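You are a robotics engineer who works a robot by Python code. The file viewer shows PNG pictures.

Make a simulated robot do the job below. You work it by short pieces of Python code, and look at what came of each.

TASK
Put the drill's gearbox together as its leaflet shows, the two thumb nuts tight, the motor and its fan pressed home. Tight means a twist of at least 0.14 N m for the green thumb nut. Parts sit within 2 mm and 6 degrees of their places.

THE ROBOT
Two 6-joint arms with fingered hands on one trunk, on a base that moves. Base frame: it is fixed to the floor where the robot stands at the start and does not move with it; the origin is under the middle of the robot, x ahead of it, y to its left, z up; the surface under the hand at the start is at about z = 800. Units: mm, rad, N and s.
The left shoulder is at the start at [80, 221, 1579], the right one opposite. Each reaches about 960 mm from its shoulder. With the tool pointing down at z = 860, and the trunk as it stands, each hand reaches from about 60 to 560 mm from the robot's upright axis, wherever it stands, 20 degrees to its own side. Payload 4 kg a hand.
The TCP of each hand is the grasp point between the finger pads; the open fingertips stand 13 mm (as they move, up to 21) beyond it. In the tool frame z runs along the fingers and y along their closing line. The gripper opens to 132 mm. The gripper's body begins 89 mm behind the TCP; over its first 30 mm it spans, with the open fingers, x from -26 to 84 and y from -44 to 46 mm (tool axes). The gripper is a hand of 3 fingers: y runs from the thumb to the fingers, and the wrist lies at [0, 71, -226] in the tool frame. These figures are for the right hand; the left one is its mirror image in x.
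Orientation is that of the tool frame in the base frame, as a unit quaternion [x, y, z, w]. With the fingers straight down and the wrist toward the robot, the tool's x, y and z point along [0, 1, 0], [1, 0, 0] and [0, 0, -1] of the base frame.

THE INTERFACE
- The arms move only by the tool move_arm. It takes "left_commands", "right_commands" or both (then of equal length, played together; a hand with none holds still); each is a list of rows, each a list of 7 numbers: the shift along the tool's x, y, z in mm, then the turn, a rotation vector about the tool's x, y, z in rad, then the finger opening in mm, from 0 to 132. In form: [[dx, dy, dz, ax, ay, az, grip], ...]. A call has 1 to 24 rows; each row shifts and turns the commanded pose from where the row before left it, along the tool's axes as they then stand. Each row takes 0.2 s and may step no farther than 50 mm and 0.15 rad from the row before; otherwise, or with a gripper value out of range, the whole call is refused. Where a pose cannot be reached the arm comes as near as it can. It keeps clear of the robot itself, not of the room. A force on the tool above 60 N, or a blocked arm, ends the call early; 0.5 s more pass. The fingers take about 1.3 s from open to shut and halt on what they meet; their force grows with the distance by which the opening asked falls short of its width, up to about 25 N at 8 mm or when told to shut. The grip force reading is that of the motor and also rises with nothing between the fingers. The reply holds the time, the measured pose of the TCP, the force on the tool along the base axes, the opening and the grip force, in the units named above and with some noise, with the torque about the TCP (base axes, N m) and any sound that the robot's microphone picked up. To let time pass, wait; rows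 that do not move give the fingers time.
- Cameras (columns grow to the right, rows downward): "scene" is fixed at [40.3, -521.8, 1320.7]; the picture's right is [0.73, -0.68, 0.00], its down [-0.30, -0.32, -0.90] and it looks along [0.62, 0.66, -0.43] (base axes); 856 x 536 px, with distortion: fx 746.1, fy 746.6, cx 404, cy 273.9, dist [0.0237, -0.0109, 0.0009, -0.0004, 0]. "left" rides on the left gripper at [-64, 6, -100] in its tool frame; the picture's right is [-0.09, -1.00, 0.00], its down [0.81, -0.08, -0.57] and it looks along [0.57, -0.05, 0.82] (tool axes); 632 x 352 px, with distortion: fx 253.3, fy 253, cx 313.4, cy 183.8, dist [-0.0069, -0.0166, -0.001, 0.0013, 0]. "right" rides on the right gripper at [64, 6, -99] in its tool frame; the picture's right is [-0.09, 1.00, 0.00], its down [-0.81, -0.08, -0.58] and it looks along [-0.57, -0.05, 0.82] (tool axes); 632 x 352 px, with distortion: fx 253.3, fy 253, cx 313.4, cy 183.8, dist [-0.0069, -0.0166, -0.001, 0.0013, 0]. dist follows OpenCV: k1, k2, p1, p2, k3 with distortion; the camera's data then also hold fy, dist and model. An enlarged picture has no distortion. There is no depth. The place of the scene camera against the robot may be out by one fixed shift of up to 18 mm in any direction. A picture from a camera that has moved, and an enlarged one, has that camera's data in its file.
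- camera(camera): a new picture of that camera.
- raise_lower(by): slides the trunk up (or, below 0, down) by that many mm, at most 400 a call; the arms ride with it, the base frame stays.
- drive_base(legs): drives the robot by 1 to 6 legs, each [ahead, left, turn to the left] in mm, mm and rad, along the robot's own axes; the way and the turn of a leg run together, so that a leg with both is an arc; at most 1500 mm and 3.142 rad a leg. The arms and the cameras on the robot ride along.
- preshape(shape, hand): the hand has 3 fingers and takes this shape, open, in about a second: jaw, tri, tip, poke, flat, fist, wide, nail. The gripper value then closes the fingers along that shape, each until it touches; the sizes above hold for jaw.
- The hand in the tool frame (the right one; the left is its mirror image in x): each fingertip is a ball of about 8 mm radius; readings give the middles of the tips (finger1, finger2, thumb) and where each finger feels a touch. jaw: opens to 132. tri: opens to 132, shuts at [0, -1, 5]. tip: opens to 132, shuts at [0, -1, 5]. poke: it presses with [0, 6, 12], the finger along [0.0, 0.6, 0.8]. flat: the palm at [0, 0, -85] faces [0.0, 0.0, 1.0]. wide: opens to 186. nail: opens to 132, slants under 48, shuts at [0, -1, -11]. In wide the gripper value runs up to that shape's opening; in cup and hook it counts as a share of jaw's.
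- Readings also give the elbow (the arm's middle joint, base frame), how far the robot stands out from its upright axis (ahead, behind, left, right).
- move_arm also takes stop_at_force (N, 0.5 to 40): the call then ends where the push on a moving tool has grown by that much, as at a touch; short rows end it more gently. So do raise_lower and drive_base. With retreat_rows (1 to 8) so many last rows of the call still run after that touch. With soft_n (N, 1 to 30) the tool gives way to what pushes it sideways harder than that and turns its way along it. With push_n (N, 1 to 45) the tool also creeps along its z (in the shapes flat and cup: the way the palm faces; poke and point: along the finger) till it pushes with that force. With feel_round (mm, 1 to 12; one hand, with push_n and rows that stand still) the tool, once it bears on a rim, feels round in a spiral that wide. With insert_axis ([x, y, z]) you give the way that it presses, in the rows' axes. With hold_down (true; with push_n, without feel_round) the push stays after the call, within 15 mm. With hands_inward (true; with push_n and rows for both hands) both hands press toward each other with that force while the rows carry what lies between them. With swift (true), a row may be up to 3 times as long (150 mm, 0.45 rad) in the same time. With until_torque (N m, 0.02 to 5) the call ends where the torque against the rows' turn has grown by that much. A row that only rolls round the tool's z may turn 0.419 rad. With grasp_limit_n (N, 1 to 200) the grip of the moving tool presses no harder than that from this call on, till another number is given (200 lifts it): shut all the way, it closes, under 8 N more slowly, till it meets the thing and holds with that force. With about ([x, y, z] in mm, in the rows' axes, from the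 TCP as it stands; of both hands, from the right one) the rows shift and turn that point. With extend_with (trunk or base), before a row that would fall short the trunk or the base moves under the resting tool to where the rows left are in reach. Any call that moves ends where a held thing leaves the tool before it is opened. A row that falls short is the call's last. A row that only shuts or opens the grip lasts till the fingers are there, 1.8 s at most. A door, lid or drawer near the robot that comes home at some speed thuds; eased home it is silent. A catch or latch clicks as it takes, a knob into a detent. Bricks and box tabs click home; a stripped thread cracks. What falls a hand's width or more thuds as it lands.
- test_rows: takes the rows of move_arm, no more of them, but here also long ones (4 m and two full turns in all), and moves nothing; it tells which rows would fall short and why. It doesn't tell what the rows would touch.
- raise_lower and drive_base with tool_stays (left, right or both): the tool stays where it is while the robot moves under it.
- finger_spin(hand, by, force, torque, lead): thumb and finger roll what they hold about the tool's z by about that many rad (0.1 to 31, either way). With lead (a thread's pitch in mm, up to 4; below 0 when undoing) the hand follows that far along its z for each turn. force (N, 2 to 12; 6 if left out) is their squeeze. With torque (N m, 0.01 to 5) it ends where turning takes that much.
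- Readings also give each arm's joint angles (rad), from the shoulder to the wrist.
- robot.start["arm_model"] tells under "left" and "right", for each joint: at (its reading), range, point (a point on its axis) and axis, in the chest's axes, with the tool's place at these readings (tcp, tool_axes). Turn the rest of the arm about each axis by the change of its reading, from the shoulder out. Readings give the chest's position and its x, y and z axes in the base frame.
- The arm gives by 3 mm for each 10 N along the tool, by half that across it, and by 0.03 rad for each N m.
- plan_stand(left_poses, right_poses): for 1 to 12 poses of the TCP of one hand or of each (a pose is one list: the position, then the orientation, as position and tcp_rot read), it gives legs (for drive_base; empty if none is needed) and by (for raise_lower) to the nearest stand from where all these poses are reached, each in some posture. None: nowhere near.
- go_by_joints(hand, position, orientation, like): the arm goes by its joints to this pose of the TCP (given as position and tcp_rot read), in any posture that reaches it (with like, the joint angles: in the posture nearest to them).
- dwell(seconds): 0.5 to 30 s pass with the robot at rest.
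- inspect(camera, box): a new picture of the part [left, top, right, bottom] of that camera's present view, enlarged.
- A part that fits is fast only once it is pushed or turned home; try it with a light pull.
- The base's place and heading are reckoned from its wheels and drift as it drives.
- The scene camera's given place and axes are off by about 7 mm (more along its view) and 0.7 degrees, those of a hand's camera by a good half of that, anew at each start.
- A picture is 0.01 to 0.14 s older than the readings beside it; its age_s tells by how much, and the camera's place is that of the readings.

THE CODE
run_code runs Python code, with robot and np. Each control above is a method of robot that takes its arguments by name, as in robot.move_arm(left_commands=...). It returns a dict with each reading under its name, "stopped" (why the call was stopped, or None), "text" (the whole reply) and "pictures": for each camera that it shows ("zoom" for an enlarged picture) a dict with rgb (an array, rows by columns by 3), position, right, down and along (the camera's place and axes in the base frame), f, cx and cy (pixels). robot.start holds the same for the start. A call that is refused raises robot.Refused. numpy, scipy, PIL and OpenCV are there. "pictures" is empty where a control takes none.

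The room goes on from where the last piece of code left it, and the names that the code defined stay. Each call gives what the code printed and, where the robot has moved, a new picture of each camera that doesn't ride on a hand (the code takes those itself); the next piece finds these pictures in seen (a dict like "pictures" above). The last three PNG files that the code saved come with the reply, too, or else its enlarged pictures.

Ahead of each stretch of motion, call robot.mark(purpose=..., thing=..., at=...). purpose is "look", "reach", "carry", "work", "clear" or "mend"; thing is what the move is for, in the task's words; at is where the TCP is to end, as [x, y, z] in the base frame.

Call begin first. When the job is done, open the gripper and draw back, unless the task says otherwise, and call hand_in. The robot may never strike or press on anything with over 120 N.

Request:
begin()

```text
The code runs in /workdir/runs/start0.
clock: 0.0
left_position: [442.1, 593.4, 986.4]
left_tcp_rot: [0.707, 0.707, 0.0, 0.0]
left_contact_force: [-0.3, 0.1, -0.2]
left_ft_torque: [0.03, 0.01, -0.02]
left_width: 131.8
left_finger_force: 0.0
left_shape: jaw
left_fingertips: [[-12.0, 74.3, 4.9], [12.2, 74.0, 5.1], [0.1, -75.0, 3.9]]
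left_joint angles: [0.714, 0.557, 0.0, 0.932, -0.48, -2.004, -0.803]
left_elbow: [252.5, 372.2, 1280.0]
right_position: [617.3, -286.9, 986.0]
right_tcp_rot: [0.707, 0.707, -0.001, -0.001]
right_contact_force: [1.2, 0.9, 0.1]
right_ft_torque: [-0.03, 0.01, 0.02]
right_width: 131.8
right_finger_force: 0.0
right_shape: jaw
right_fingertips: [[11.4, 73.8, 4.8], [-12.7, 74.4, 5.5], [0.0, -74.3, 4.3]]
right_joint angles: [0.108, 0.757, 0.0, 0.574, -0.077, -2.023, -0.117]
right_elbow: [361.5, -252.2, 1332.0]
trunk travel left (down, up): [-831.0, 9.0]
robot x, y, heading: [-0.4, -1.6, 0.002]
stands out: [746.0, 290.0, 650.0, 329.0]
chest position: [5.2, 1.7, 1579.5]
chest axes: [[1.0, 0.0, -0.0032], [0.0, 1.0, -0.0008], [0.0032, 0.0008, 1.0]]
at 0 s; pictures: scene
```

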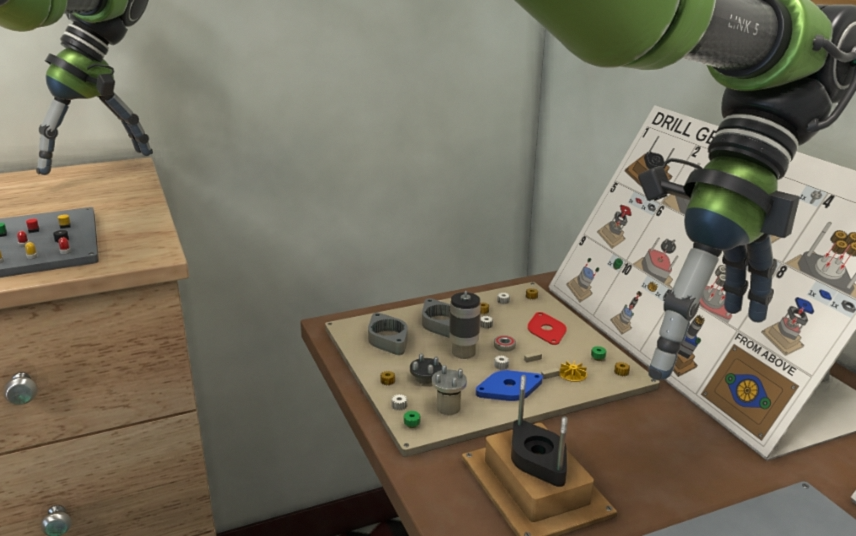

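```python
import numpy as np, cv2, json
from PIL import Image
def save(p,name):
    Image.fromarray(p['rgb']).save(name)
print(robot.start.keys())
print(robot.start['text'])
print(json.dumps(robot.start['arm_model'],default=lambda o:np.asarray(o).tolist()))
r=robot.camera(camera='right'); save(r['pictures']['right'],'r0.png'); print({k:v for k,v in r['pictures']['right'].items() if k!='rgb'})
r=robot.camera(camera='left'); save(r['pictures']['left'],'l0.png')
r=robot.inspect(camera='scene',box=[540,90,856,470]); save(r['pictures']['zoom'],'z0.png'); print({k:v for k,v in r['pictures']['zoom'].items() if k!='rgb'}, r['pictures']['zoom']['rgb'].shape)
```

```text
dict_keys(['stopped', 'text', 'clock', 'left_position', 'left_tcp_rot', 'left_contact_force', 'left_ft_torque', 'left_width', 'left_finger_force', 'left_shape', 'left_fingertips', 'left_joint angles', 'left_elbow', 'right_position', 'right_tcp_rot', 'right_contact_force', 'right_ft_torque', 'right_width', 'right_finger_force', 'right_shape', 'right_fingertips', 'right_joint angles', 'right_elbow', 'trunk travel left (down, up)', 'robot x, y, heading', 'stands out', 'chest position', 'chest axes', 'pictures', 'arm_model'])
clock: 0.0
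left_position: [442.1, 593.4, 986.4]
left_tcp_rot: [0.707, 0.707, 0.0, 0.0]
left_contact_force: [-0.3, 0.1, -0.2]
left_ft_torque: [0.03, 0.01, -0.02]
left_width: 131.8
left_finger_force: 0.0
left_shape: jaw
left_fingertips: [[-12.0, 74.3, 4.9], [12.2, 74.0, 5.1], [0.1, -75.0, 3.9]]
left_joint angles: [0.714, 0.557, 0.0, 0.932, -0.48, -2.004, -0.803]
left_elbow: [252.5, 372.2, 1280.0]
right_position: [617.3, -286.9, 986.0]
right_tcp_rot: [0.707, 0.707, -0.001, -0.001]
right_contact_force: [1.2, 0.9, 0.1]
right_ft_torque: [-0.03, 0.01, 0.02]
right_width: 131.8
right_finger_force: 0.0
right_shape: jaw
right_fingertips: [[11.4, 73.8, 4.8], [-12.7, 74.4, 5.5], [0.0, -74.3, 4.3]]
right_joint angles: [0.108, 0.757, 0.0, 0.574, -0.077, -2.023, -0.117]
right_elbow: [361.5, -252.2, 1332.0]
trunk travel left (down, up): [-831.0, 9.0]
robot x, y, heading: [-0.4, -1.6, 0.002]
stands out: [746.0, 290.0, 650.0, 329.0]
chest position: [5.2, 1.7, 1579.5]
chest axes: [[1.0, 0.0, -0.0032], [0.0, 1.0, -0.0008], [0.0032, 0.0008, 1.0]]
{"left": {"at": [0.71384, 0.55728, 0.0, 0.93131, -0.48084, -2.00434, -0.80215], "range": [[-1.8675, 1.8675], [-1.15192, 2.16421], [0.0, 0.0], [0.03491, 2.56563], [-2.86234, 2.86234], [-2.00713, 2.00713], [-3.00197, 3.00197]], "point": [[74.6, 219.5, 104.2], [75.0, 219.6, 0.6], [120.2, 258.6, -94.7], [250.2, 370.7, -297.0], [330.4, 440.1, -343.5], [505.7, 591.9, -361.9], [460.9, 591.9, -415.7]], "axis": [[-0.0032, -0.0008, 1.0], [0.6547, -0.7559, 0.0015], [0.0, 0.0, 0.0], [0.6547, -0.7559, 0.0015], [-0.7536, -0.6526, 0.0792], [0.5533, -0.6947, -0.4597], [0.6387, -0.0005, 0.7695]], "slides": [false, false, false, false, false, false, false], "tcp": [436.2, 592.1, -587.9], "tool_axes": [[-0.0002, 1.0, 0.0008], [1.0, 0.0002, 0.0053], [0.0053, 0.0008, -1.0]]}, "right":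 {"at": [0.10891, 0.75677, 0.0, 0.57352, -0.07749, -2.02231, -0.11764], "range": [[-1.8675, 1.8675], [-1.15192, 2.16421], [0.0, 0.0], [0.03491, 2.56563], [-2.86234, 2.86234], [-2.00713, 2.00713], [-3.00197, 3.00197]], "point": [[74.6, -222.2, 103.8], [75.0, -222.1, 0.2], [152.0, -230.4, -81.4], [359.1, -252.9, -245.5], [456.0, -263.4, -308.1], [680.7, -288.0, -362.8], [636.0, -287.9, -416.7]], "axis": [[0.0032, 0.0008, -1.0], [-0.1088, -0.9941, -0.0012], [0.0, 0.0, 0.0], [-0.1088, -0.9941, -0.0012], [0.9662, -0.1055, -0.2352], [-0.0904, -0.9931, 0.0741], [-0.6389, 0.0007, -0.7693]], "slides": [false, false, false, false, false, false, false], "tcp": [611.1, -287.8, -588.8], "tool_axes": [[0.0001, 1.0, 0.0009], [1.0, -0.0001, 0.0051], [0.0051, 0.0009, -1.0]]}}
{'position': array([ 623.8, -221.9, 1084.8]), 'right': array([ 0.9958, -0.0919, -0.0016]), 'down': array([-0.0742, -0.8145,  0.5753]), 'along': array([-0.0541, -0.5727, -0.8179]), 'f': 253.3, 'cx': 313.4, 'cy': 183.8, 'fy': 253.0, 'dist': array([-0.0069, -0.0166, -0.001 ,  0.0013,  0.    ]), 'model': 'radial', 'age_s': 0.014}
{'position': array([  40.3, -521.8, 1320.7]), 'right': array([ 0.7305, -0.6829,  0.    ]), 'down': array([-0.2953, -0.3158, -0.9017]), 'along': array([ 0.6158,  0.6587, -0.4323]), 'f': 1056.6, 'cx': 217.9, 'cy': 259.9, 'age_s': 0.099} (537, 856, 3)
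at 0 s; pictures: r0.png, l0.png, z0.png
```

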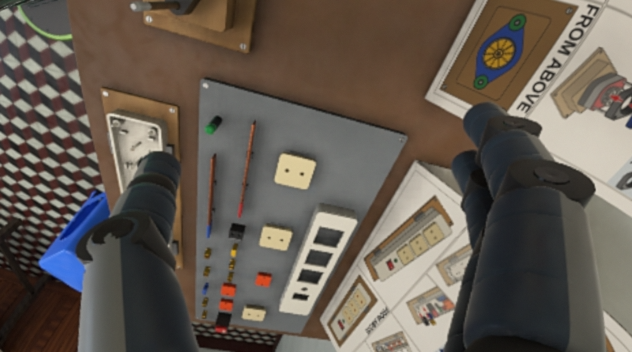

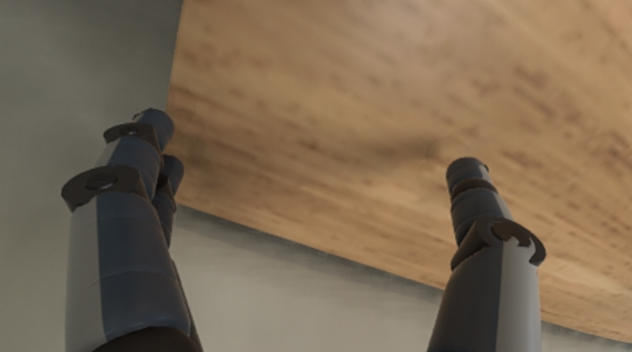

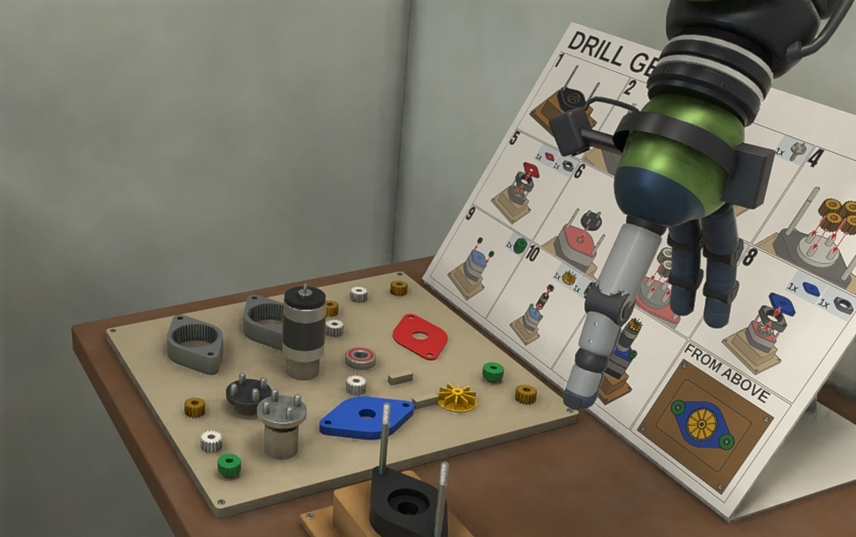

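```python
def zoom(cam,box,name):
    r=robot.inspect(camera=cam,box=box); p=r['pictures']['zoom']; save(p,name); return p
zA=zoom('scene',[340,270,520,385],'zA.png')
zB=zoom('scene',[480,270,660,385],'zB.png')
zC=zoom('scene',[360,340,560,465],'zC.png')
```

```text
at 0 s; pictures: zA.png, zB.png, zC.png
```

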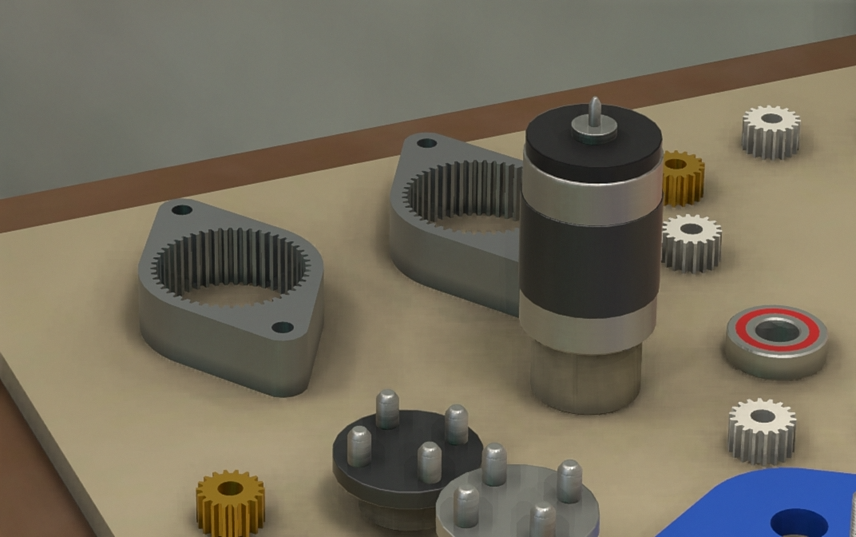

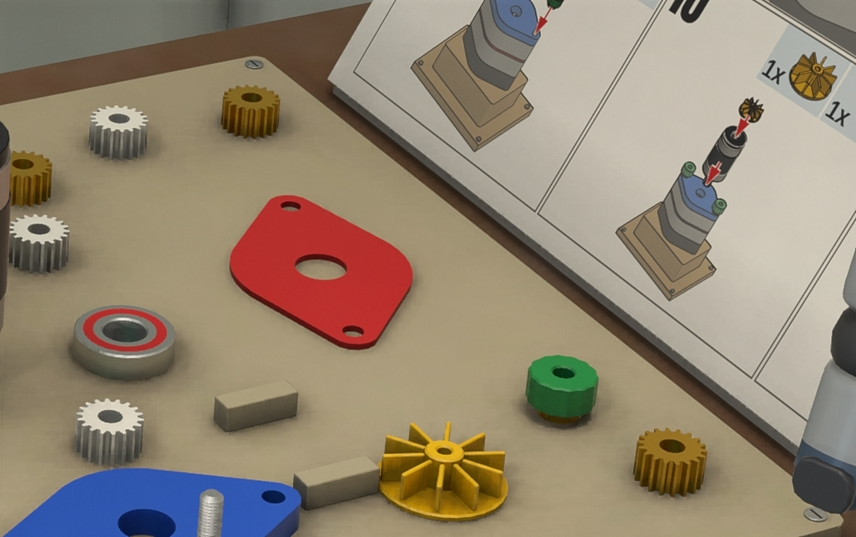

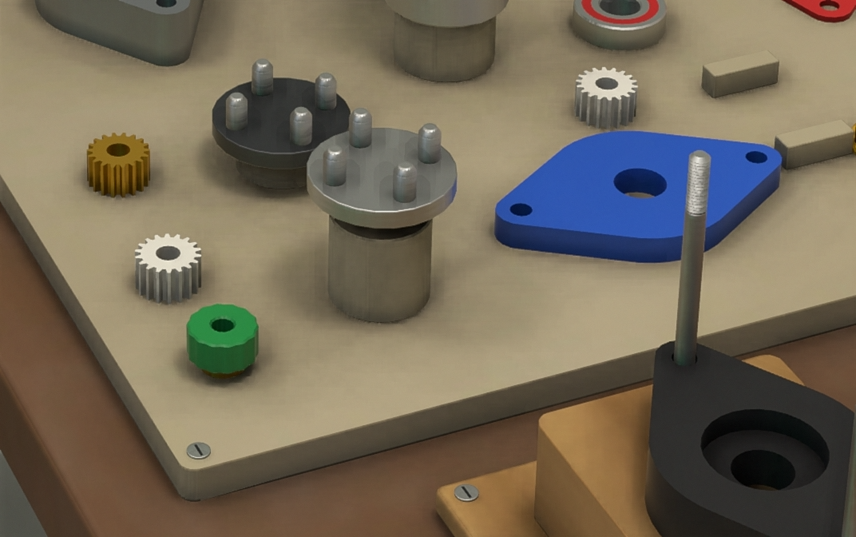

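```python
zD=zoom('scene',[430,370,680,536],'zD.png')
zE=zoom('scene',[560,170,720,270],'zE.png')
zF=zoom('scene',[550,240,710,340],'zF.png')
```

```text
at 0 s; pictures: zD.png, zE.png, zF.png
```

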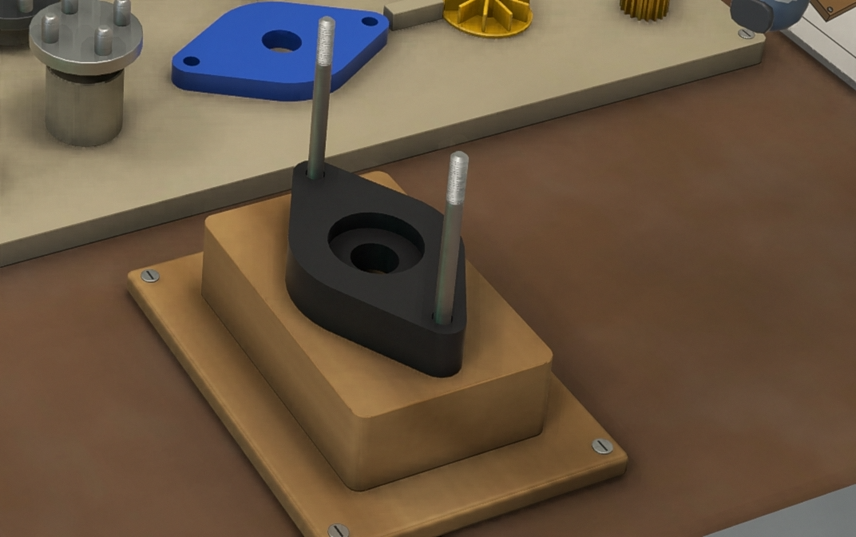

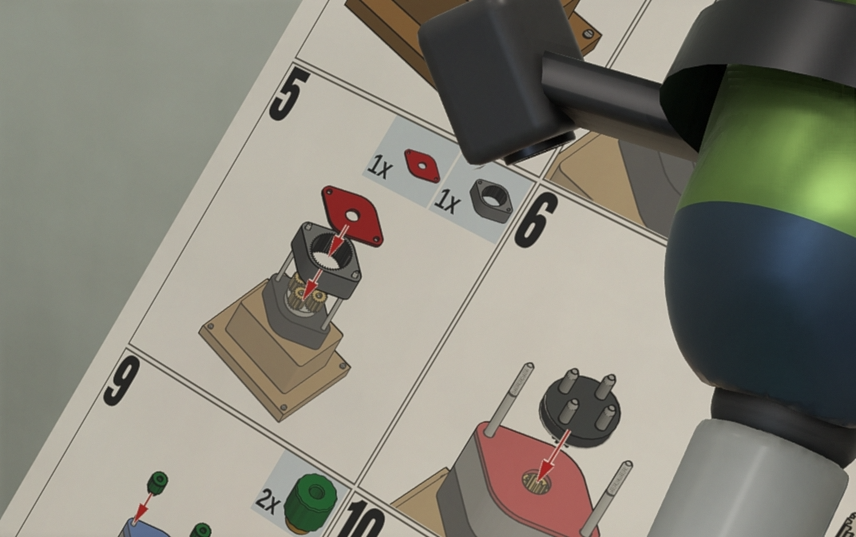

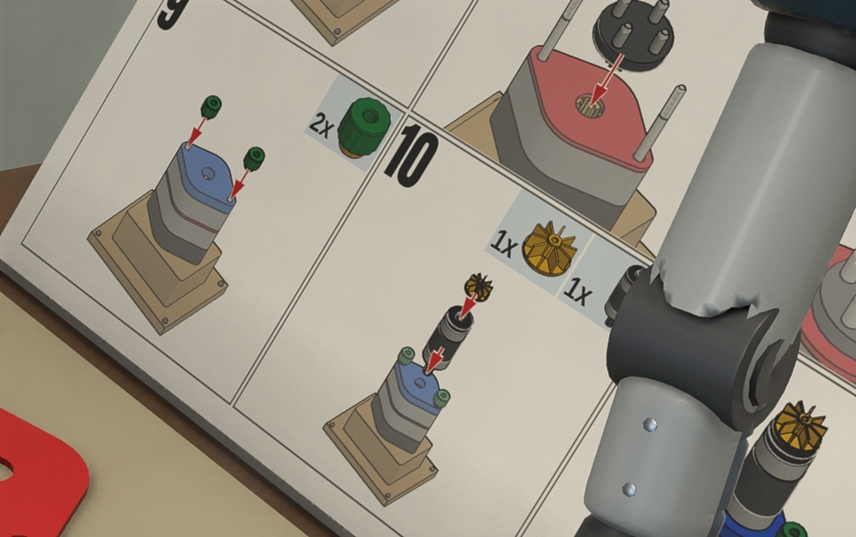

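```python
zoom('scene',[610,105,760,200],'zG.png')
zoom('scene',[730,160,856,300],'zH.png')
zoom('scene',[680,260,856,450],'zI.png')
```

```text
at 0 s; pictures: zG.png, zH.png, zI.png
```

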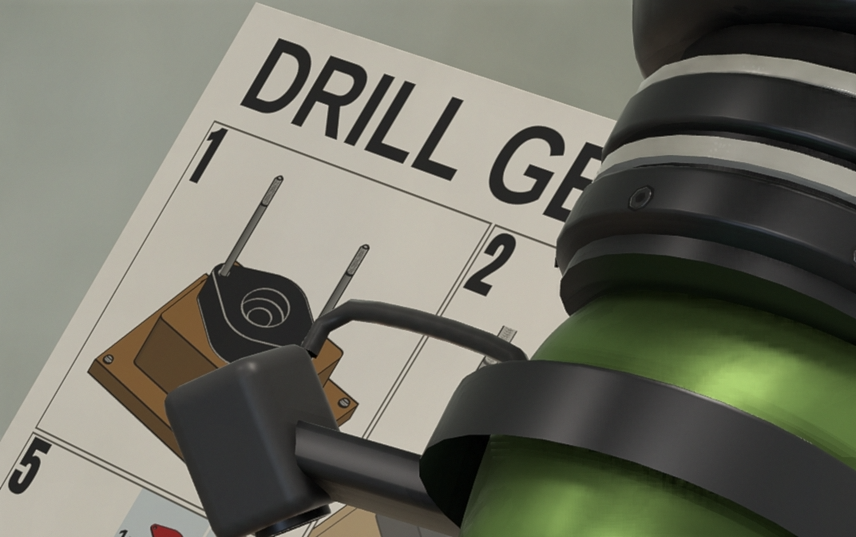

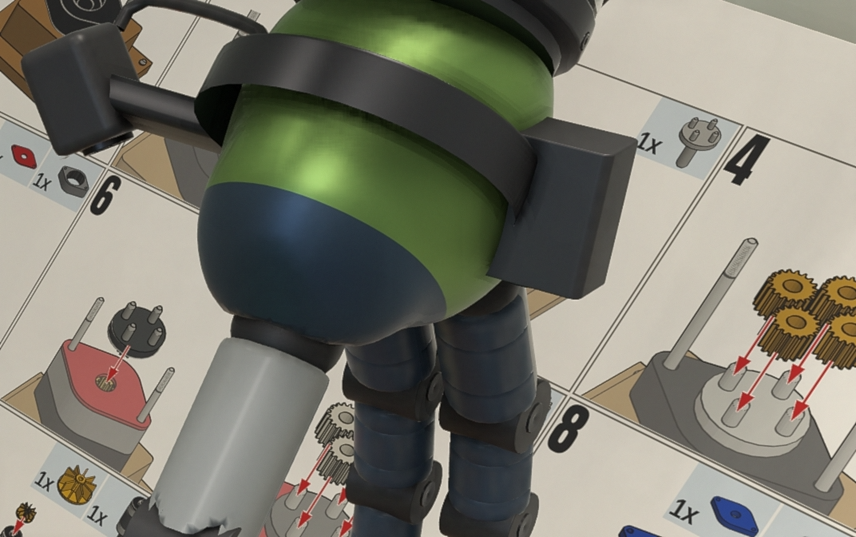

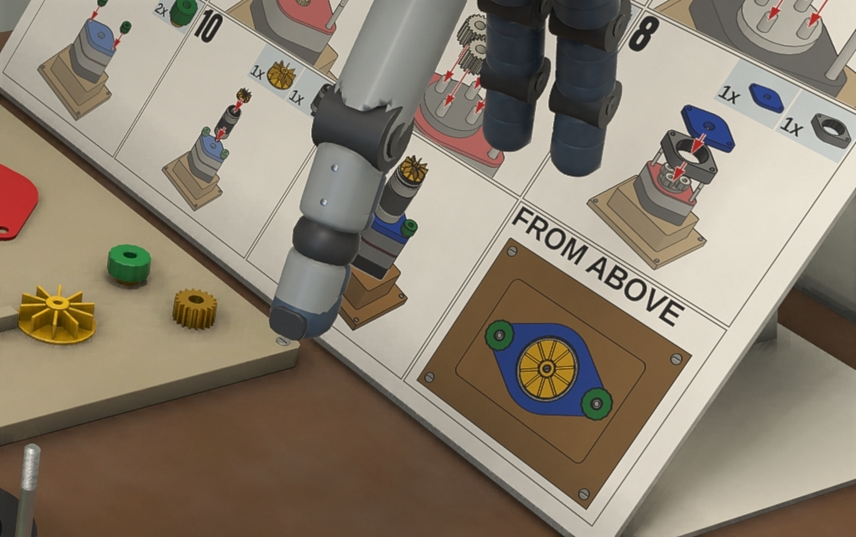

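```python
from scipy.spatial.transform import Rotation as Rot
def ray(p,u,v):
    if 'dist' in p and p.get('dist') is not None:
        K=np.array([[p['f'],0,p['cx']],[0,p.get('fy',p['f']),p['cy']],[0,0,1.]])
        x,y=cv2.undistortPoints(np.array([[[u,v]]],float),K,np.array(p['dist'],float))[0,0]
    else:
        x,y=(u-p['cx'])/p['f'],(v-p['cy'])/p['f']
    d=np.array(p['along'])+x*np.array(p['right'])+y*np.array(p['down'])
    return np.array(p['position'],float),d/np.linalg.norm(d)
def onz(p,u,v,z):
    o,d=ray(p,u,v); return o+d*(z-o[2])/d[2]
np.set_printoptions(precision=1,suppress=True,linewidth=160)
for n,p,u,v,z in [('trayc1',zC,198,451,810),('trayc2',zB,254,64,810),('trayc3',zB,816,514,810),
  ('ring1 hA',zA,181,209,828),('ring1 hB',zA,282,327,828),('ring2 hA',zA,427,143,828),
  ('motor base',zA,586,388,810),('bearing',zA,777,330,818),('wg1',zA,772,118,820),('bg',zA,676,163,820),('wg2',zA,691,229,820),('wg3',zA,762,416,820),('bg2',zA,231,488,820),
  ('bg3',zB,251,97,820),('red A',zB,290,205,812),('red B',zB,352,330,812),('red C',zB,321,267,812),('nut1',zB,563,373,825),('bg4',zB,672,446,820),('fan',zB,444,451,822),
  ('wg4',zC,168,253,820),('nut2',zC,222,325,825),('gcarrier base',zC,380,295,810),('blue A',zC,521,209,818),('blue B',zC,756,157,818),('blue C',zC,640,183,818),
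  ('jig s1',zD,150,275,808),('jig s2',zD,602,446,808),('jig s3',zD,338,531,808),('rodA base',zD,316,175,860),('rodB base',zD,443,321,860),('seat',zD,377,240,860)]:
    print(n,onz(p,u,v,z))
print(seen.keys() if 'seen' in globals() else None)
```

```text
trayc1 [480.3 -54.7 810. ]
trayc2 [888.6  95.7 810. ]
trayc3 [ 785.  -169.9  810. ]
ring1 hA [626.8 159.5 828. ]
ring1 hB [602.5  89.6 828. ]
ring2 hA [708.9 139.8 828. ]
motor base [662.3  30.  810. ]
bearing [714.5   5.7 818. ]
wg1 [810.8  88.6 820. ]
bg [766.2  89.2 820. ]
wg2 [738.2  58.5 820. ]
wg3 [674.2 -22.8 820. ]
bg2 [546.7  48.6 820. ]
bg3 [852.5  69.5 820. ]
red A [816.5  25.6 812. ]
red B [770.  -32.1 812. ]
red C [792.7  -4.  812. ]
nut1 [774.6 -97.5 825. ]
bg4 [ 771.6 -134.   820. ]
fan [722.8 -95.9 822. ]
wg4 [522.8   2.3 820. ]
nut2 [506.6 -35.7 825. ]
gcarrier base [560.9 -40.3 810. ]
blue A [609.9 -46.7 818. ]
blue B [677.9 -75.  818. ]
blue C [643.8 -61.  818. ]
jig s1 [ 519.6 -109.6  808. ]
jig s2 [ 559.8 -253.9  808. ]
jig s3 [ 475.8 -221.7  808. ]
rodA base [ 543.9 -154.3  860. ]
rodB base [ 517.  -222.1  860. ]
seat [ 532.3 -186.8  860. ]
dict_keys(['scene'])
at 0 s; pictures: none, as the robot has not moved
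```

```python
S={}
def z6(cam,u,v,name=None,w=None):
    if cam=='scene':
        w=w or 143; h=w*536/856; W,H=856,536
    else:
        w=w or 106; h=w*352/632; W,H=632,352
    l=min(max(u-w/2,0),W-w); t=min(max(v-h/2,0),H-h)
    r=robot.inspect(camera=cam,box=[int(round(l)),int(round(t)),int(round(l+w)),int(round(t+h))]); p=r['pictures']['zoom']
    if name: save(p,name+'.png')
    return p
for n,(u,v) in dict(a=(420,325),b=(490,320),c=(540,325),d=(590,365),e=(520,375),f=(430,390),g=(540,420),h=(545,465),i=(450,440),j=(530,505),k=(360,325)).items():
    S[n]=z6('scene',u,v,'S'+n)
for n in 'cde': save(S[n],'v'+n+'.png')
print({k:v for k,v in S['a'].items() if k!='rgb'},S['a']['rgb'].shape)
```

```text
{'position': array([  40.3, -521.8, 1320.7]), 'right': array([ 0.7, -0.7,  0. ]), 'down': array([-0.3, -0.3, -0.9]), 'along': array([ 0.6,  0.7, -0.4]), 'f': 4435.6, 'cx': 332.7, 'cy': -35.2, 'age_s': 0.099} (537, 856, 3)
at 0 s; pictures: vc.png, vd.png, ve.png
```

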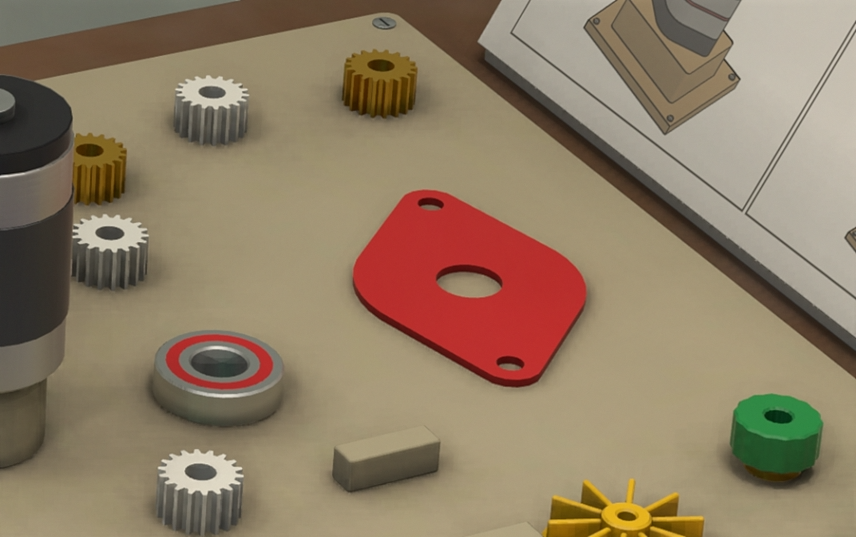

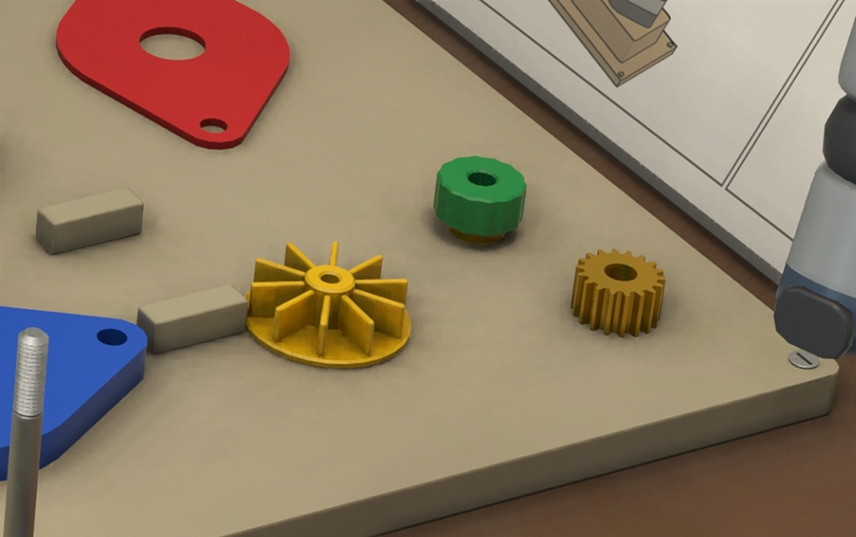

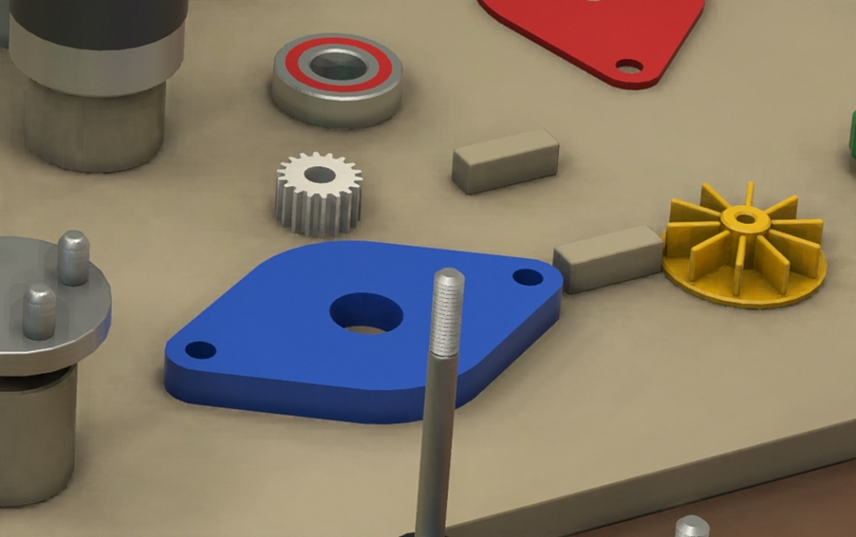

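```python
from scipy.optimize import least_squares
AM=robot.start['arm_model']
def fk_chest(q,hand='right'):
    m=AM[hand]; Rm=np.eye(3); t=np.zeros(3); pts=[]
    for i in range(7):
        a=np.array(m['axis'][i],float); p=np.array(m['point'][i],float)
        pts.append(Rm@p+t)
        if np.linalg.norm(a)<0.5: continue
        Ri=Rot.from_rotvec(a/np.linalg.norm(a)*(q[i]-m['at'][i])).as_matrix()
        t=t+Rm@(p-Ri@p); Rm=Rm@Ri
    return Rm@np.array(m['tcp'])+t, Rm@np.array(m['tool_axes']).T, pts
def Rdown(psi):
    c,s=np.cos(np.radians(psi)),np.sin(np.radians(psi))
    return np.array([[-s,c,0],[c,s,0],[0,0,-1.]]).T
def ik(P,Rt,chest,q0=None,hand='right',yaw=0):
    m=AM[hand]; idx=[0,1,3,4,5,6]
    lo=np.array([m['range'][i][0] for i in idx]); hi=np.array([m['range'][i][1] for i in idx])
    Rz=Rot.from_euler('z',yaw).as_matrix()
    q0=np.array(m['at'] if q0 is None else q0,float)
    def f(x):
        q=np.zeros(7); q[idx]=x; p,R_,_=fk_chest(q,hand)
        return np.r_[Rz@p+chest-P, 200*Rot.from_matrix(Rz@R_@Rt.T).as_rotvec()]
    s=least_squares(f,np.clip(q0[idx],lo+1e-3,hi-1e-3),bounds=(lo,hi))
    q=np.zeros(7); q[idx]=s.x
    return q,np.linalg.norm(s.fun),np.minimum(s.x-lo,hi-s.x).min()
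np.set_printoptions(precision=2,suppress=True,linewidth=170)
print(fk_chest(AM['right']['at'])[0]+[5.2,1.7,1579.5])
for bx,dz in [(0,0),(0,-150),(0,-300),(100,-150),(150,-150),(150,-250)]:
    ch=np.array([5.2+bx,1.7,1579.5+dz])
    print('stand',bx,dz)
    for P in [(530,-187,870),(530,-187,1000),(850,70,820),(615,125,820),(510,-35,820),(775,-134,820)]:
        out=[]
        for psi in range(-180,180,30):
            best=None
            for q6 in (np.radians(psi),-np.radians(psi)):
                q0=np.array(AM['right']['at']); q0[6]=np.clip(q6,-2.9,2.9); q0[5]=-1.5
                q,e,mg=ik(np.array(P,float),Rdown(psi),ch,q0)
                if best is None or e<best[1]: best=(q,e,mg)
            out.append('%d:%s'%(psi,'%.2f'%best[2] if best[1]<1 else '--'))
        print(P,' '.join(out))
```

```text
[ 616.3 -286.1  990.7]
stand 0 0
(530, -187, 870) -180:0.00 -150:0.64 -120:0.91 -90:0.60 -60:0.36 -30:0.24 0:0.21 30:0.22 60:0.32 90:0.52 120:0.44 150:0.83
(530, -187, 1000) -180:-- -150:0.44 -120:0.60 -90:0.28 -60:0.00 -30:-- 0:-- 30:-- 60:-- 90:0.20 120:0.51 150:0.61
(850, 70, 820) -180:-- -150:-- -120:-- -90:-- -60:-- -30:-- 0:-- 30:-- 60:-- 90:-- 120:-- 150:--
(615, 125, 820) -180:-- -150:-- -120:-- -90:-- -60:-- -30:-- 0:-- 30:-- 60:-- 90:-- 120:-- 150:--
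(510, -35, 820) -180:0.72 -150:0.14 -120:0.89 -90:0.71 -60:0.32 -30:-- 0:-- 30:-- 60:-- 90:-- 120:0.55 150:0.81
(775, -134, 820) -180:-- -150:-- -120:-- -90:-- -60:-- -30:-- 0:-- 30:-- 60:-- 90:-- 120:-- 150:--
stand 0 -150
(530, -187, 870) -180:-- -150:0.42 -120:0.55 -90:0.24 -60:-- -30:-- 0:-- 30:-- 60:-- 90:0.15 120:0.46 150:0.58
(530, -187, 1000) -180:-- -150:0.29 -120:0.25 -90:-- -60:-- -30:-- 0:-- 30:-- 60:-- 90:-- 120:0.18 150:0.41
(850, 70, 820) -180:-- -150:-- -120:-- -90:-- -60:-- -30:-- 0:-- 30:-- 60:-- 90:-- 120:-- 150:--
(615, 125, 820) -180:0.72 -150:-- -120:0.61 -90:0.47 -60:-- -30:-- 0:-- 30:-- 60:-- 90:-- 120:-- 150:0.02
(510, -35, 820) -180:0.42 -150:0.03 -120:0.70 -90:0.56 -60:0.26 -30:0.01 0:-- 30:-- 60:-- 90:0.11 120:0.39 150:0.70
(775, -134, 820) -180:-- -150:-- -120:-- -90:-- -60:-- -30:-- 0:-- 30:-- 60:-- 90:-- 120:-- 150:--
stand 0 -300
(530, -187, 870) -180:-- -150:0.27 -120:0.20 -90:-- -60:-- -30:-- 0:-- 30:-- 60:-- 90:-- 120:0.13 150:0.36
(530, -187, 1000) -180:-- -150:0.05 -120:-- -90:-- -60:-- -30:-- 0:-- 30:-- 60:-- 90:-- 120:-- 150:0.02
(850, 70, 820) -180:-- -150:-- -120:-- -90:-- -60:-- -30:-- 0:-- 30:-- 60:-- 90:-- 120:-- 150:--
(615, 125, 820) -180:0.50 -150:-- -120:0.40 -90:0.55 -60:0.31 -30:0.13 0:-- 30:-- 60:-- 90:0.12 120:0.26 150:0.50
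(510, -35, 820) -180:0.28 -150:-- -120:0.49 -90:0.23 -60:-- -30:-- 0:-- 30:-- 60:-- 90:-- 120:0.07 150:0.35
(775, -134, 820) -180:0.02 -150:0.37 -120:0.66 -90:-- -60:-- -30:-- 0:-- 30:-- 60:-- 90:-- 120:0.43 150:0.66
stand 100 -150
(530, -187, 870) -180:-- -150:0.42 -120:0.52 -90:0.19 -60:-- -30:-- 0:-- 30:-- 60:-- 90:0.07 120:0.40 150:0.55
(530, -187, 1000) -180:-- -150:0.23 -120:0.20 -90:-- -60:-- -30:-- 0:-- 30:-- 60:-- 90:-- 120:0.10 150:0.25
(850, 70, 820) -180:-- -150:-- -120:-- -90:-- -60:-- -30:-- 0:-- 30:-- 60:-- 90:-- 120:-- 150:--
(615, 125, 820) -180:0.76 -150:0.08 -120:0.40 -90:0.82 -60:0.53 -30:0.31 0:-- 30:-- 60:-- 90:0.25 120:0.39 150:0.65
(510, -35, 820) -180:0.57 -150:-- -120:0.60 -90:0.58 -60:0.25 -30:-- 0:-- 30:-- 60:-- 90:-- 120:0.26 150:0.59
(775, -134, 820) -180:0.08 -150:0.43 -120:0.86 -90:0.55 -60:-- -30:-- 0:-- 30:-- 60:-- 90:-- 120:0.72 150:0.80
stand 150 -150
(530, -187, 870) -180:0.02 -150:0.42 -120:0.48 -90:0.18 -60:-- -30:-- 0:-- 30:-- 60:-- 90:0.04 120:0.38 150:0.44
(530, -187, 1000) -180:-- -150:0.11 -120:0.18 -90:-- -60:-- -30:-- 0:-- 30:-- 60:-- 90:-- 120:0.07 150:0.13
(850, 70, 820) -180:-- -150:-- -120:-- -90:-- -60:-- -30:-- 0:-- 30:-- 60:-- 90:-- 120:-- 150:--
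(615, 125, 820) -180:0.81 -150:0.16 -120:0.31 -90:0.80 -60:0.50 -30:0.23 0:0.05 30:-- 60:-- 90:0.08 120:0.28 150:0.41
(510, -35, 820) -180:0.65 -150:-- -120:0.53 -90:0.62 -60:0.27 -30:-- 0:-- 30:-- 60:-- 90:-- 120:0.20 150:0.53
(775, -134, 820) -180:0.09 -150:0.38 -120:0.81 -90:0.53 -60:0.30 -30:0.23 0:-- 30:-- 60:0.22 90:0.38 120:0.41 150:0.77
stand 150 -250
(530, -187, 870) -180:-- -150:0.17 -120:0.24 -90:-- -60:-- -30:-- 0:-- 30:-- 60:-- 90:-- 120:0.14 150:0.19
(530, -187, 1000) -180:-- -150:-- -120:-- -90:-- -60:-- -30:-- 0:-- 30:-- 60:-- 90:-- 120:-- 150:--
(850, 70, 820) -180:0.45 -150:-- -120:0.67 -90:0.40 -60:-- -30:-- 0:-- 30:-- 60:-- 90:-- 120:-- 150:0.58
(615, 125, 820) -180:0.61 -150:0.10 -120:0.22 -90:0.56 -60:0.28 -30:-- 0:-- 30:-- 60:-- 90:-- 120:0.05 150:0.34
(510, -35, 820) -180:0.38 -150:-- -120:0.37 -90:0.38 -60:0.05 -30:-- 0:-- 30:-- 60:-- 90:-- 120:-- 150:0.30
(775, -134, 820) -180:0.05 -150:0.29 -120:0.57 -90:0.29 -60:0.03 -30:-- 0:-- 30:-- 60:-- 90:0.13 120:0.41 150:0.62
at 0 s; pictures: none, as the robot has not moved
```

```python
sc=robot.camera(camera='scene')['pictures']['scene']
L0=robot.camera(camera='left')['pictures']['left']; R0=robot.camera(camera='right')['pictures']['right']
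def tri(rays):
    A=np.zeros((3,3)); b=np.zeros(3)
    for o,d in rays:
        M=np.eye(3)-np.outer(d,d); A+=M; b+=M@o
    X=np.linalg.solve(A,b)
    return X,[np.linalg.norm(np.cross(X-o,d)) for o,d in rays]
print('cab corner',tri([ray(sc,152,157),ray(L0,168,204)]))
for z in (800,850,900):
    print(z,[onz(sc,u,v,z) for u,v in [(152,157),(186,262),(0,293),(0,173)]])
print('table',[onz(sc,u,v,800) for u,v in [(302,321),(420,535),(555,272)]])
print('jig screw',tri([ray(S['j'],0,0),ray(R0,244,46)]))
print('leaflet', [onz(sc,u,v,800) for u,v in [(549,287),(768,459)]])
print(tri([ray(sc,768,459),ray(R0,426,97)]))
print(tri([ray(sc,805,486),ray(R0,402,139)]))
print(tri([ray(zD,602,446),ray(R0,244,46)]))
print(tri([ray(zD,338,531),ray(R0,148,19)]))
print(tri([ray(zD,459,155),ray(R0,135,6)]))
q=Rot.from_matrix(Rdown(150)).as_quat()
print(robot.plan_stand(right_poses=[list(P)+list(q) for P in [(530,-187,870),(530,-187,980),(850,70,820),(615,125,820),(510,-35,820),(775,-134,820)]])['text'])
```

```text
cab corner (array([548.68, 648.17, 954.7 ]), [np.float64(10.245138931482439), np.float64(10.245138931482273)])
800 [array([ 783.55, 1154.03,  800.  ]), array([548.13, 553.31, 800.  ]), array([286.84, 643.33, 800.  ]), array([ 480.01, 1267.36,  800.  ])]
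850 [array([712.18, 993.11, 850.  ]), array([499.36, 450.07, 850.  ]), array([263.17, 531.45, 850.  ]), array([ 437.79, 1095.56,  850.  ])]
900 [array([640.81, 832.19, 900.  ]), array([450.6 , 346.83, 900.  ]), array([239.5 , 419.57, 900.  ]), array([395.57, 923.76, 900.  ])]
table [array([569.82, 257.54, 800.  ]), array([ 408.98, -149.3 ,  800.  ]), array([965.87, 109.62, 800.  ])]
jig screw (array([ 519.47, -187.9 ,  851.01]), [np.float64(70.74012320124712), np.float64(70.7401232012473)])
leaflet [array([914.76,  83.11, 800.  ]), array([ 754.53, -323.04,  800.  ])]
(array([ 743.68, -320.37,  802.4 ]), [np.float64(6.570090840638189), np.float64(6.5700908406383265)])
(array([ 720.16, -365.62,  809.25]), [np.float64(6.209834423548078), np.float64(6.2098344235479335)])
(array([ 555.88, -250.75,  810.01]), [np.float64(4.557453276817212), np.float64(4.557453276817331)])
(array([ 472.78, -219.02,  810.76]), [np.float64(4.120876954053367), np.float64(4.120876954053374)])
(array([ 523.75, -213.43,  911.53]), [np.float64(3.1137080909476547), np.float64(3.1137080909476698)])
legs: [[150.0, -75.0, 0.0], [0.0, 0.0, 1.047]]
by: -100.0
at 0 s; pictures: scene
```

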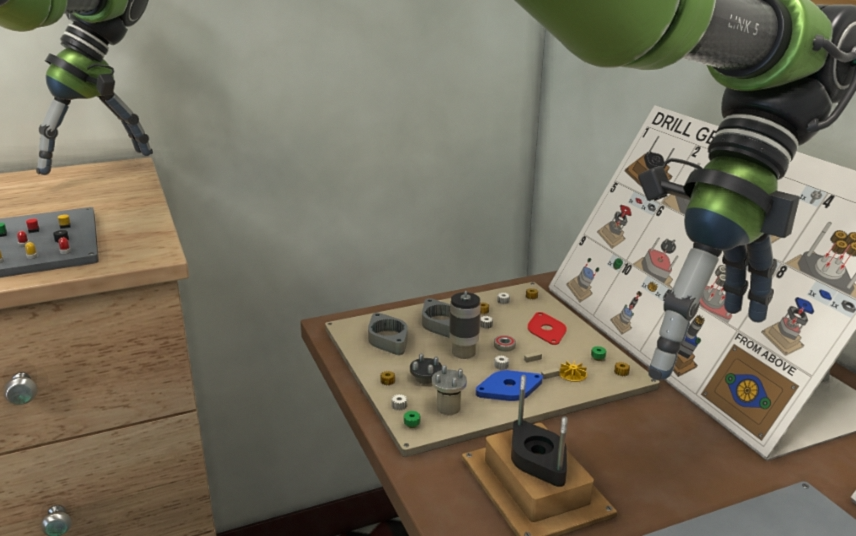

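```python
import time
t0=time.time()
def margin(P,psi,bx,by,th,dz):
    ch=np.array([bx,by,1579.5+dz])+Rot.from_euler('z',th).apply([5.2,1.7,0])
    sh=ch+Rot.from_euler('z',th).apply([75,-222,0])
    az=np.degrees(np.arctan2(P[1]-sh[1],P[0]-sh[0]))
    rel=(psi-az+180)%360-180
    q0=np.array([-(np.radians(az)-th),0.7,0,1.0,0,-1.2,np.clip(np.radians(rel),-2.9,2.9)])
    best=(None,1e9,0)
    for s in (1,-1):
        q1=q0.copy(); q1[6]*=s
        q,e,mg=ik(np.array(P,float),Rdown(psi),ch,q1,yaw=th)
        if e<best[1]: best=(q,e,mg)
        if e<1: break
    return best
poses=[((530,-187,865),158),((530,-187,1000),158),((852,70,818),150),((852,70,900),150),((615,125,820),160),((697,105,820),160),((510,-35,820),150),((775,-134,820),140),((644,-61,816),67),((644,-61,816),85),((793,-4,812),141)]
for bx,by,th,dz in [(100,-40,0.5,-200),(100,-40,0.5,-150),(100,-40,0.7,-150),(100,-40,0.7,-120),(120,-45,0.6,-130),(120,-45,0.8,-100),(130,0,0.4,-170),(130,0,0.6,-120)]:
    out=[]
    for P,psi in poses:
        q,e,mg=margin(P,psi,bx,by,th,dz); out.append('%.2f'%mg if e<1 else '-%d'%e)
    print((bx,by,th,dz),out)
print(margin((530,-187,865),158,100,-40,0.6,-150),margin((644,-61,816),67,100,-40,0.6,-150))
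print(time.time()-t0)
print(onz(R0,75,240,300),onz(R0,75,240,0),onz(R0,110,190,800),onz(R0,70,50,800))
zoom('left',[100,100,330,230],'zl.png')
```

```text
(100, -40, 0.5, -200) ['0.21', '-25', '0.81', '0.61', '0.48', '0.61', '0.40', '0.68', '-48', '-17', '0.63']
(100, -40, 0.5, -150) ['0.35', '0.00', '0.53', '0.73', '0.60', '0.73', '0.52', '0.80', '-23', '0.03', '0.75']
(100, -40, 0.7, -150) ['0.28', '-16', '0.88', '0.67', '0.58', '0.71', '0.52', '0.81', '-20', '0.05', '0.73']
(100, -40, 0.7, -120) ['0.31', '0.02', '0.74', '0.74', '0.65', '0.78', '0.62', '0.86', '-5', '0.12', '0.81']
(120, -45, 0.6, -130) ['0.36', '-5', '0.75', '0.70', '0.60', '0.73', '0.53', '0.83', '-16', '0.06', '0.76']
(120, -45, 0.8, -100) ['0.18', '0.02', '0.87', '0.74', '0.67', '0.80', '0.63', '0.86', '0.02', '0.16', '0.83']
(130, 0, 0.4, -170) ['0.27', '-20', '0.86', '0.65', '0.54', '0.67', '0.50', '0.76', '-31', '-1', '0.70']
(130, 0, 0.6, -120) ['0.14', '-2', '0.91', '0.71', '0.64', '0.77', '0.57', '0.81', '-4', '0.13', '0.80']
(array([ 0.51, -0.57,  0.  ,  2.24, -0.34, -1.06, -2.6 ]), np.float64(2.0215486062421908e-13), np.float64(0.32410604883743543)) (array([ 0.17,  0.06,  0.  ,  1.55, -0.51, -2.01, -0.9 ]), np.float64(22.85065356652058), np.float64(4.440892098500626e-16))
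6.174783945083618
[-562.39 -990.43  300.  ] [-1015.83 -1284.21     0.  ] [ 315.55 -406.07  800.  ] [ 369.56 -230.37  800.  ]
at 0 s; pictures: zl.png
```

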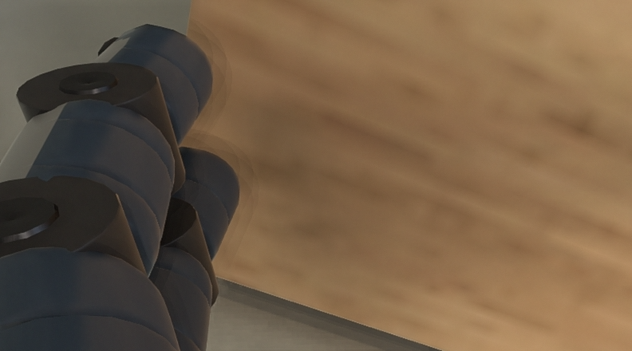

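```python
def plane_ray(p,a,b,r):
    o,d1=ray(p,*a); _,d2=ray(p,*b); n=np.cross(d1,d2)
    return r[0]+r[1]*(n@(o-r[0]))/(n@r[1])
print(plane_ray(L0,(180,207),(440,289),ray(sc,152,157)), plane_ray(L0,(183,0),(168,108),ray(sc,152,157)),plane_ray(L0,(183,0),(168,108),ray(sc,186,262)))
for bx,by,th,dz in [(70,-30,0.6,-130),(80,-30,0.7,-110),(90,-40,0.6,-120),(60,-30,0.8,-110)]:
    out=[]
    for P,psi in poses:
        q,e,mg=margin(P,psi,bx,by,th,dz); out.append('%.2f'%mg if e<1 else '-%d'%e)
    print((bx,by,th,dz),out)
# left arm candidates
for P,pitch in [((400,480,1200),35),((350,450,1230),40),((420,560,1200),30)]:
    Rt=Rot.from_euler('y',-pitch,degrees=True).as_matrix()@Rdown(0)
    print(ik(np.array(P,float),Rt,np.array([5.2,1.7,1579.5]),hand='left'))
for P,pitch in [((442,593,1150),35),((442,593,1180),45),((420,520,1180),50),((442,593,1160),55)]:
    Rt=Rot.from_euler('y',-pitch,degrees=True).as_matrix()@Rdown(0)
    print(ik(np.array(P,float),Rt,np.array([5.2,1.7,1579.5]),hand='left'))
```

```text
[552.79 633.73 961.66] [ 772.31 1128.68  807.88] [368.73 173.51 983.94]
(70, -30, 0.6, -130) ['0.34', '0.08', '0.18', '0.81', '0.68', '0.81', '0.64', '0.87', '-4', '0.12', '0.85']
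(80, -30, 0.7, -110) ['0.25', '0.08', '0.54', '0.81', '0.71', '0.84', '0.66', '0.86', '0.03', '0.17', '0.87']
(90, -40, 0.6, -120) ['0.43', '0.06', '0.41', '0.79', '0.67', '0.80', '0.61', '0.89', '-4', '0.12', '0.83']
(60, -30, 0.8, -110) ['0.11', '0.05', '0.55', '0.83', '0.74', '0.86', '0.65', '0.82', '0.06', '0.21', '0.90']
(array([ 0.83, -0.09,  0.  ,  2.3 , -0.03, -2.01, -0.85]), np.float64(59.05546218386194), np.float64(4.440892098500626e-16))
(array([ 0.94, -0.25,  0.  ,  2.51,  0.05, -2.01, -0.89]), np.float64(58.893726920513856), np.float64(4.440892098500626e-16))
(array([ 0.89,  0.14,  0.  ,  2.05, -0.11, -2.01, -0.97]), np.float64(65.57953667312012), np.float64(4.440892098500626e-16))
(array([ 0.92,  0.26,  0.  ,  1.8 , -0.06, -2.01, -0.96]), np.float64(25.682205602232784), np.float64(4.440892098500626e-16))
(array([ 0.98,  0.24,  0.  ,  1.89,  0.1 , -2.01, -0.94]), np.float64(17.378557893070706), np.float64(4.440892098500626e-16))
(array([ 0.96,  0.04,  0.  ,  2.13,  0.17, -2.01, -0.87]), np.float64(12.528713780387456), np.float64(4.440892098500626e-16))
(array([ 1.04,  0.2 ,  0.  ,  1.86,  0.24, -1.92, -0.95]), np.float64(5.317765410736618e-12), np.float64(0.08975655746706424))
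at 0 s; pictures: none, as the robot has not moved
```

```python
ST={'r':robot.start}
def upd(r):
    if 'right_position' in r: ST['r']=r
    return r
def pose(hand='right',r=None):
    r=r or ST['r']; return np.array(r[hand+'_position'],float),Rot.from_quat(r[hand+'_tcp_rot']).as_matrix()
def rows_from(P,Rm,plist,grips):
    rows=[]
    for (P2,R2),g in zip(plist,grips):
        d=Rm.T@(P2-P); a=Rot.from_matrix(Rm.T@R2).as_rotvec()
        rows.append([float(x) for x in d]+[float(x) for x in a]+[float(g)]); P,Rm=P2,R2
    return rows
def ease(n,k=0.25):
    t=(np.arange(n)+0.5)/n; v=np.minimum(1,np.minimum(t,1-t)/k*0.8+0.2); return np.cumsum(v)/v.sum()
chest=np.array([5.2,1.7,1579.5])
def jpath(hand,q1,n):
    q0=np.array(AM[hand]['at']); P0,Rm0=pose(hand); p0,r0,_=fk_chest(q0,hand)
    out=[]
    for s in ease(n):
        p,r_,pts=fk_chest(q0+(q1-q0)*s,hand); out.append((p+P0-p0,r_@r0.T@Rm0))
    return out
qL=np.array([0.40,-0.1,0,2.25,-0.1,-1.75,-0.4])
pl=jpath('left',qL,20)
qR,e,mg=ik(np.array([545,-275,1085.]),Rdown(112),chest,np.array([0.1,0.1,0,1.7,-0.5,-1.5,-2.0])); print(qR,e,mg)
pr=jpath('right',qR,20)
for a,b in zip(pl,pr): print(a[0],a[1][:,2],'|',b[0],b[1][:,2])
print([p+chest for p in fk_chest(qL,'left')[2]])
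rl=rows_from(*pose('left'),pl,[131]*20); rr=rows_from(*pose('right'),pr,np.linspace(131,70,20))
print(np.abs(np.linalg.norm(np.array(rr)[:,3:6],axis=1)).max(),np.linalg.norm(np.array(rl)[:,:3],axis=1).max())
print(robot.test_rows(left_commands=rl,right_commands=rr)['text'])
print(robot.camera(camera='right')['text'])
```

```text
[-0.02  0.18  0.    1.77 -0.65 -1.65 -2.08] 2.263295400830943e-11 0.36084500027250765
[445.76 591.52 986.59] [ 0.02  0.01 -1.  ] | [ 619.87 -285.17  985.57] [ 0.01  0.01 -1.  ]
[451.4  588.43 987.15] [ 0.04  0.02 -1.  ] | [ 623.6  -282.42  985.15] [ 0.04  0.03 -1.  ]
[458.88 583.94 988.39] [ 0.08  0.04 -1.  ] | [ 628.07 -278.66  985.03] [ 0.07  0.05 -1.  ]
[467.97 577.8  990.78] [ 0.12  0.07 -0.99] | [ 632.69 -273.91  985.59] [ 0.1   0.08 -0.99]
[478.37 569.7  994.89] [ 0.18  0.09 -0.98] | [ 636.7 -268.3  987.2] [ 0.13  0.11 -0.99]
[ 488.83  560.08 1000.85] [ 0.24  0.12 -0.96] | [ 639.06 -262.53  989.98] [ 0.15  0.15 -0.98]
[ 498.34  549.64 1008.37] [ 0.3   0.14 -0.94] | [ 639.39 -257.32  993.66] [ 0.16  0.18 -0.97]
[ 506.82  538.41 1017.43] [ 0.36  0.16 -0.92] | [ 637.75 -252.84  998.12] [ 0.17  0.2  -0.96]
[ 514.2   526.43 1027.99] [ 0.42  0.17 -0.89] | [ 634.27 -249.27 1003.24] [ 0.17  0.22 -0.96]
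[ 520.4   513.73 1040.04] [ 0.47  0.19 -0.86] | [ 629.07 -246.78 1008.97] [ 0.16  0.23 -0.96]
[ 525.36  500.36 1053.53] [ 0.53  0.2  -0.83] | [ 622.33 -245.5  1015.27] [ 0.14  0.24 -0.96]
[ 529.01  486.38 1068.43] [ 0.58  0.2  -0.79] | [ 614.22 -245.55 1022.15] [ 0.12  0.23 -0.97]
[ 531.29  471.84 1084.69] [ 0.63  0.21 -0.74] | [ 604.92 -247.01 1029.67] [ 0.1   0.22 -0.97]
[ 532.14  456.81 1102.26] [ 0.68  0.21 -0.7 ] | [ 594.6  -249.93 1037.89] [ 0.08  0.19 -0.98]
[ 531.52  441.36 1121.09] [ 0.73  0.2  -0.65] | [ 583.41 -254.31 1046.93] [ 0.06  0.15 -0.99]
[ 529.61  426.83 1139.47] [ 0.77  0.2  -0.61] | [ 572.49 -259.62 1056.08] [ 0.04  0.11 -0.99]
[ 527.05  414.64 1155.39] [ 0.8   0.2  -0.57] | [ 563.08 -264.88 1064.32] [ 0.03  0.07 -1.  ]
[ 524.38  404.93 1168.4 ] [ 0.82  0.19 -0.53] | [ 555.42 -269.58 1071.3 ] [ 0.01  0.04 -1.  ]
[ 522.06  397.76 1178.19] [ 0.84  0.19 -0.51] | [ 549.69 -273.31 1076.72] [ 0.01  0.01 -1.  ]
[ 520.43  393.19 1184.52] [ 0.85  0.18 -0.49] | [ 546.  -275.8 1080.3] [ 0.   -0.01 -1.  ]
[array([  79.8,  221.2, 1683.7]), array([  80.2 ,  221.28, 1580.1 ]), array([  70.15,  217.  , 1468.18]), array([  81.63,  221.63, 1203.15]), array([ 185.  ,  265.36, 1231.64]), array([ 363.9 ,  341.07, 1359.61]), array([ 386.26,  358.01, 1295.47])]
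0.1313533266589276 24.366857299165726
every row is in reach
left fingertips at the last pose, as now bent (base frame): [[563.0, 370.0, 1243.0], [561.0, 394.0, 1249.0], [484.0, 405.0, 1121.0]]
right fingertips at the last pose, as now bent (base frame): [[505.0, -212.0, 1076.0], [527.0, -203.0, 1076.0], [572.0, -345.0, 1078.0]]
taken
at 0 s; pictures: scene
```

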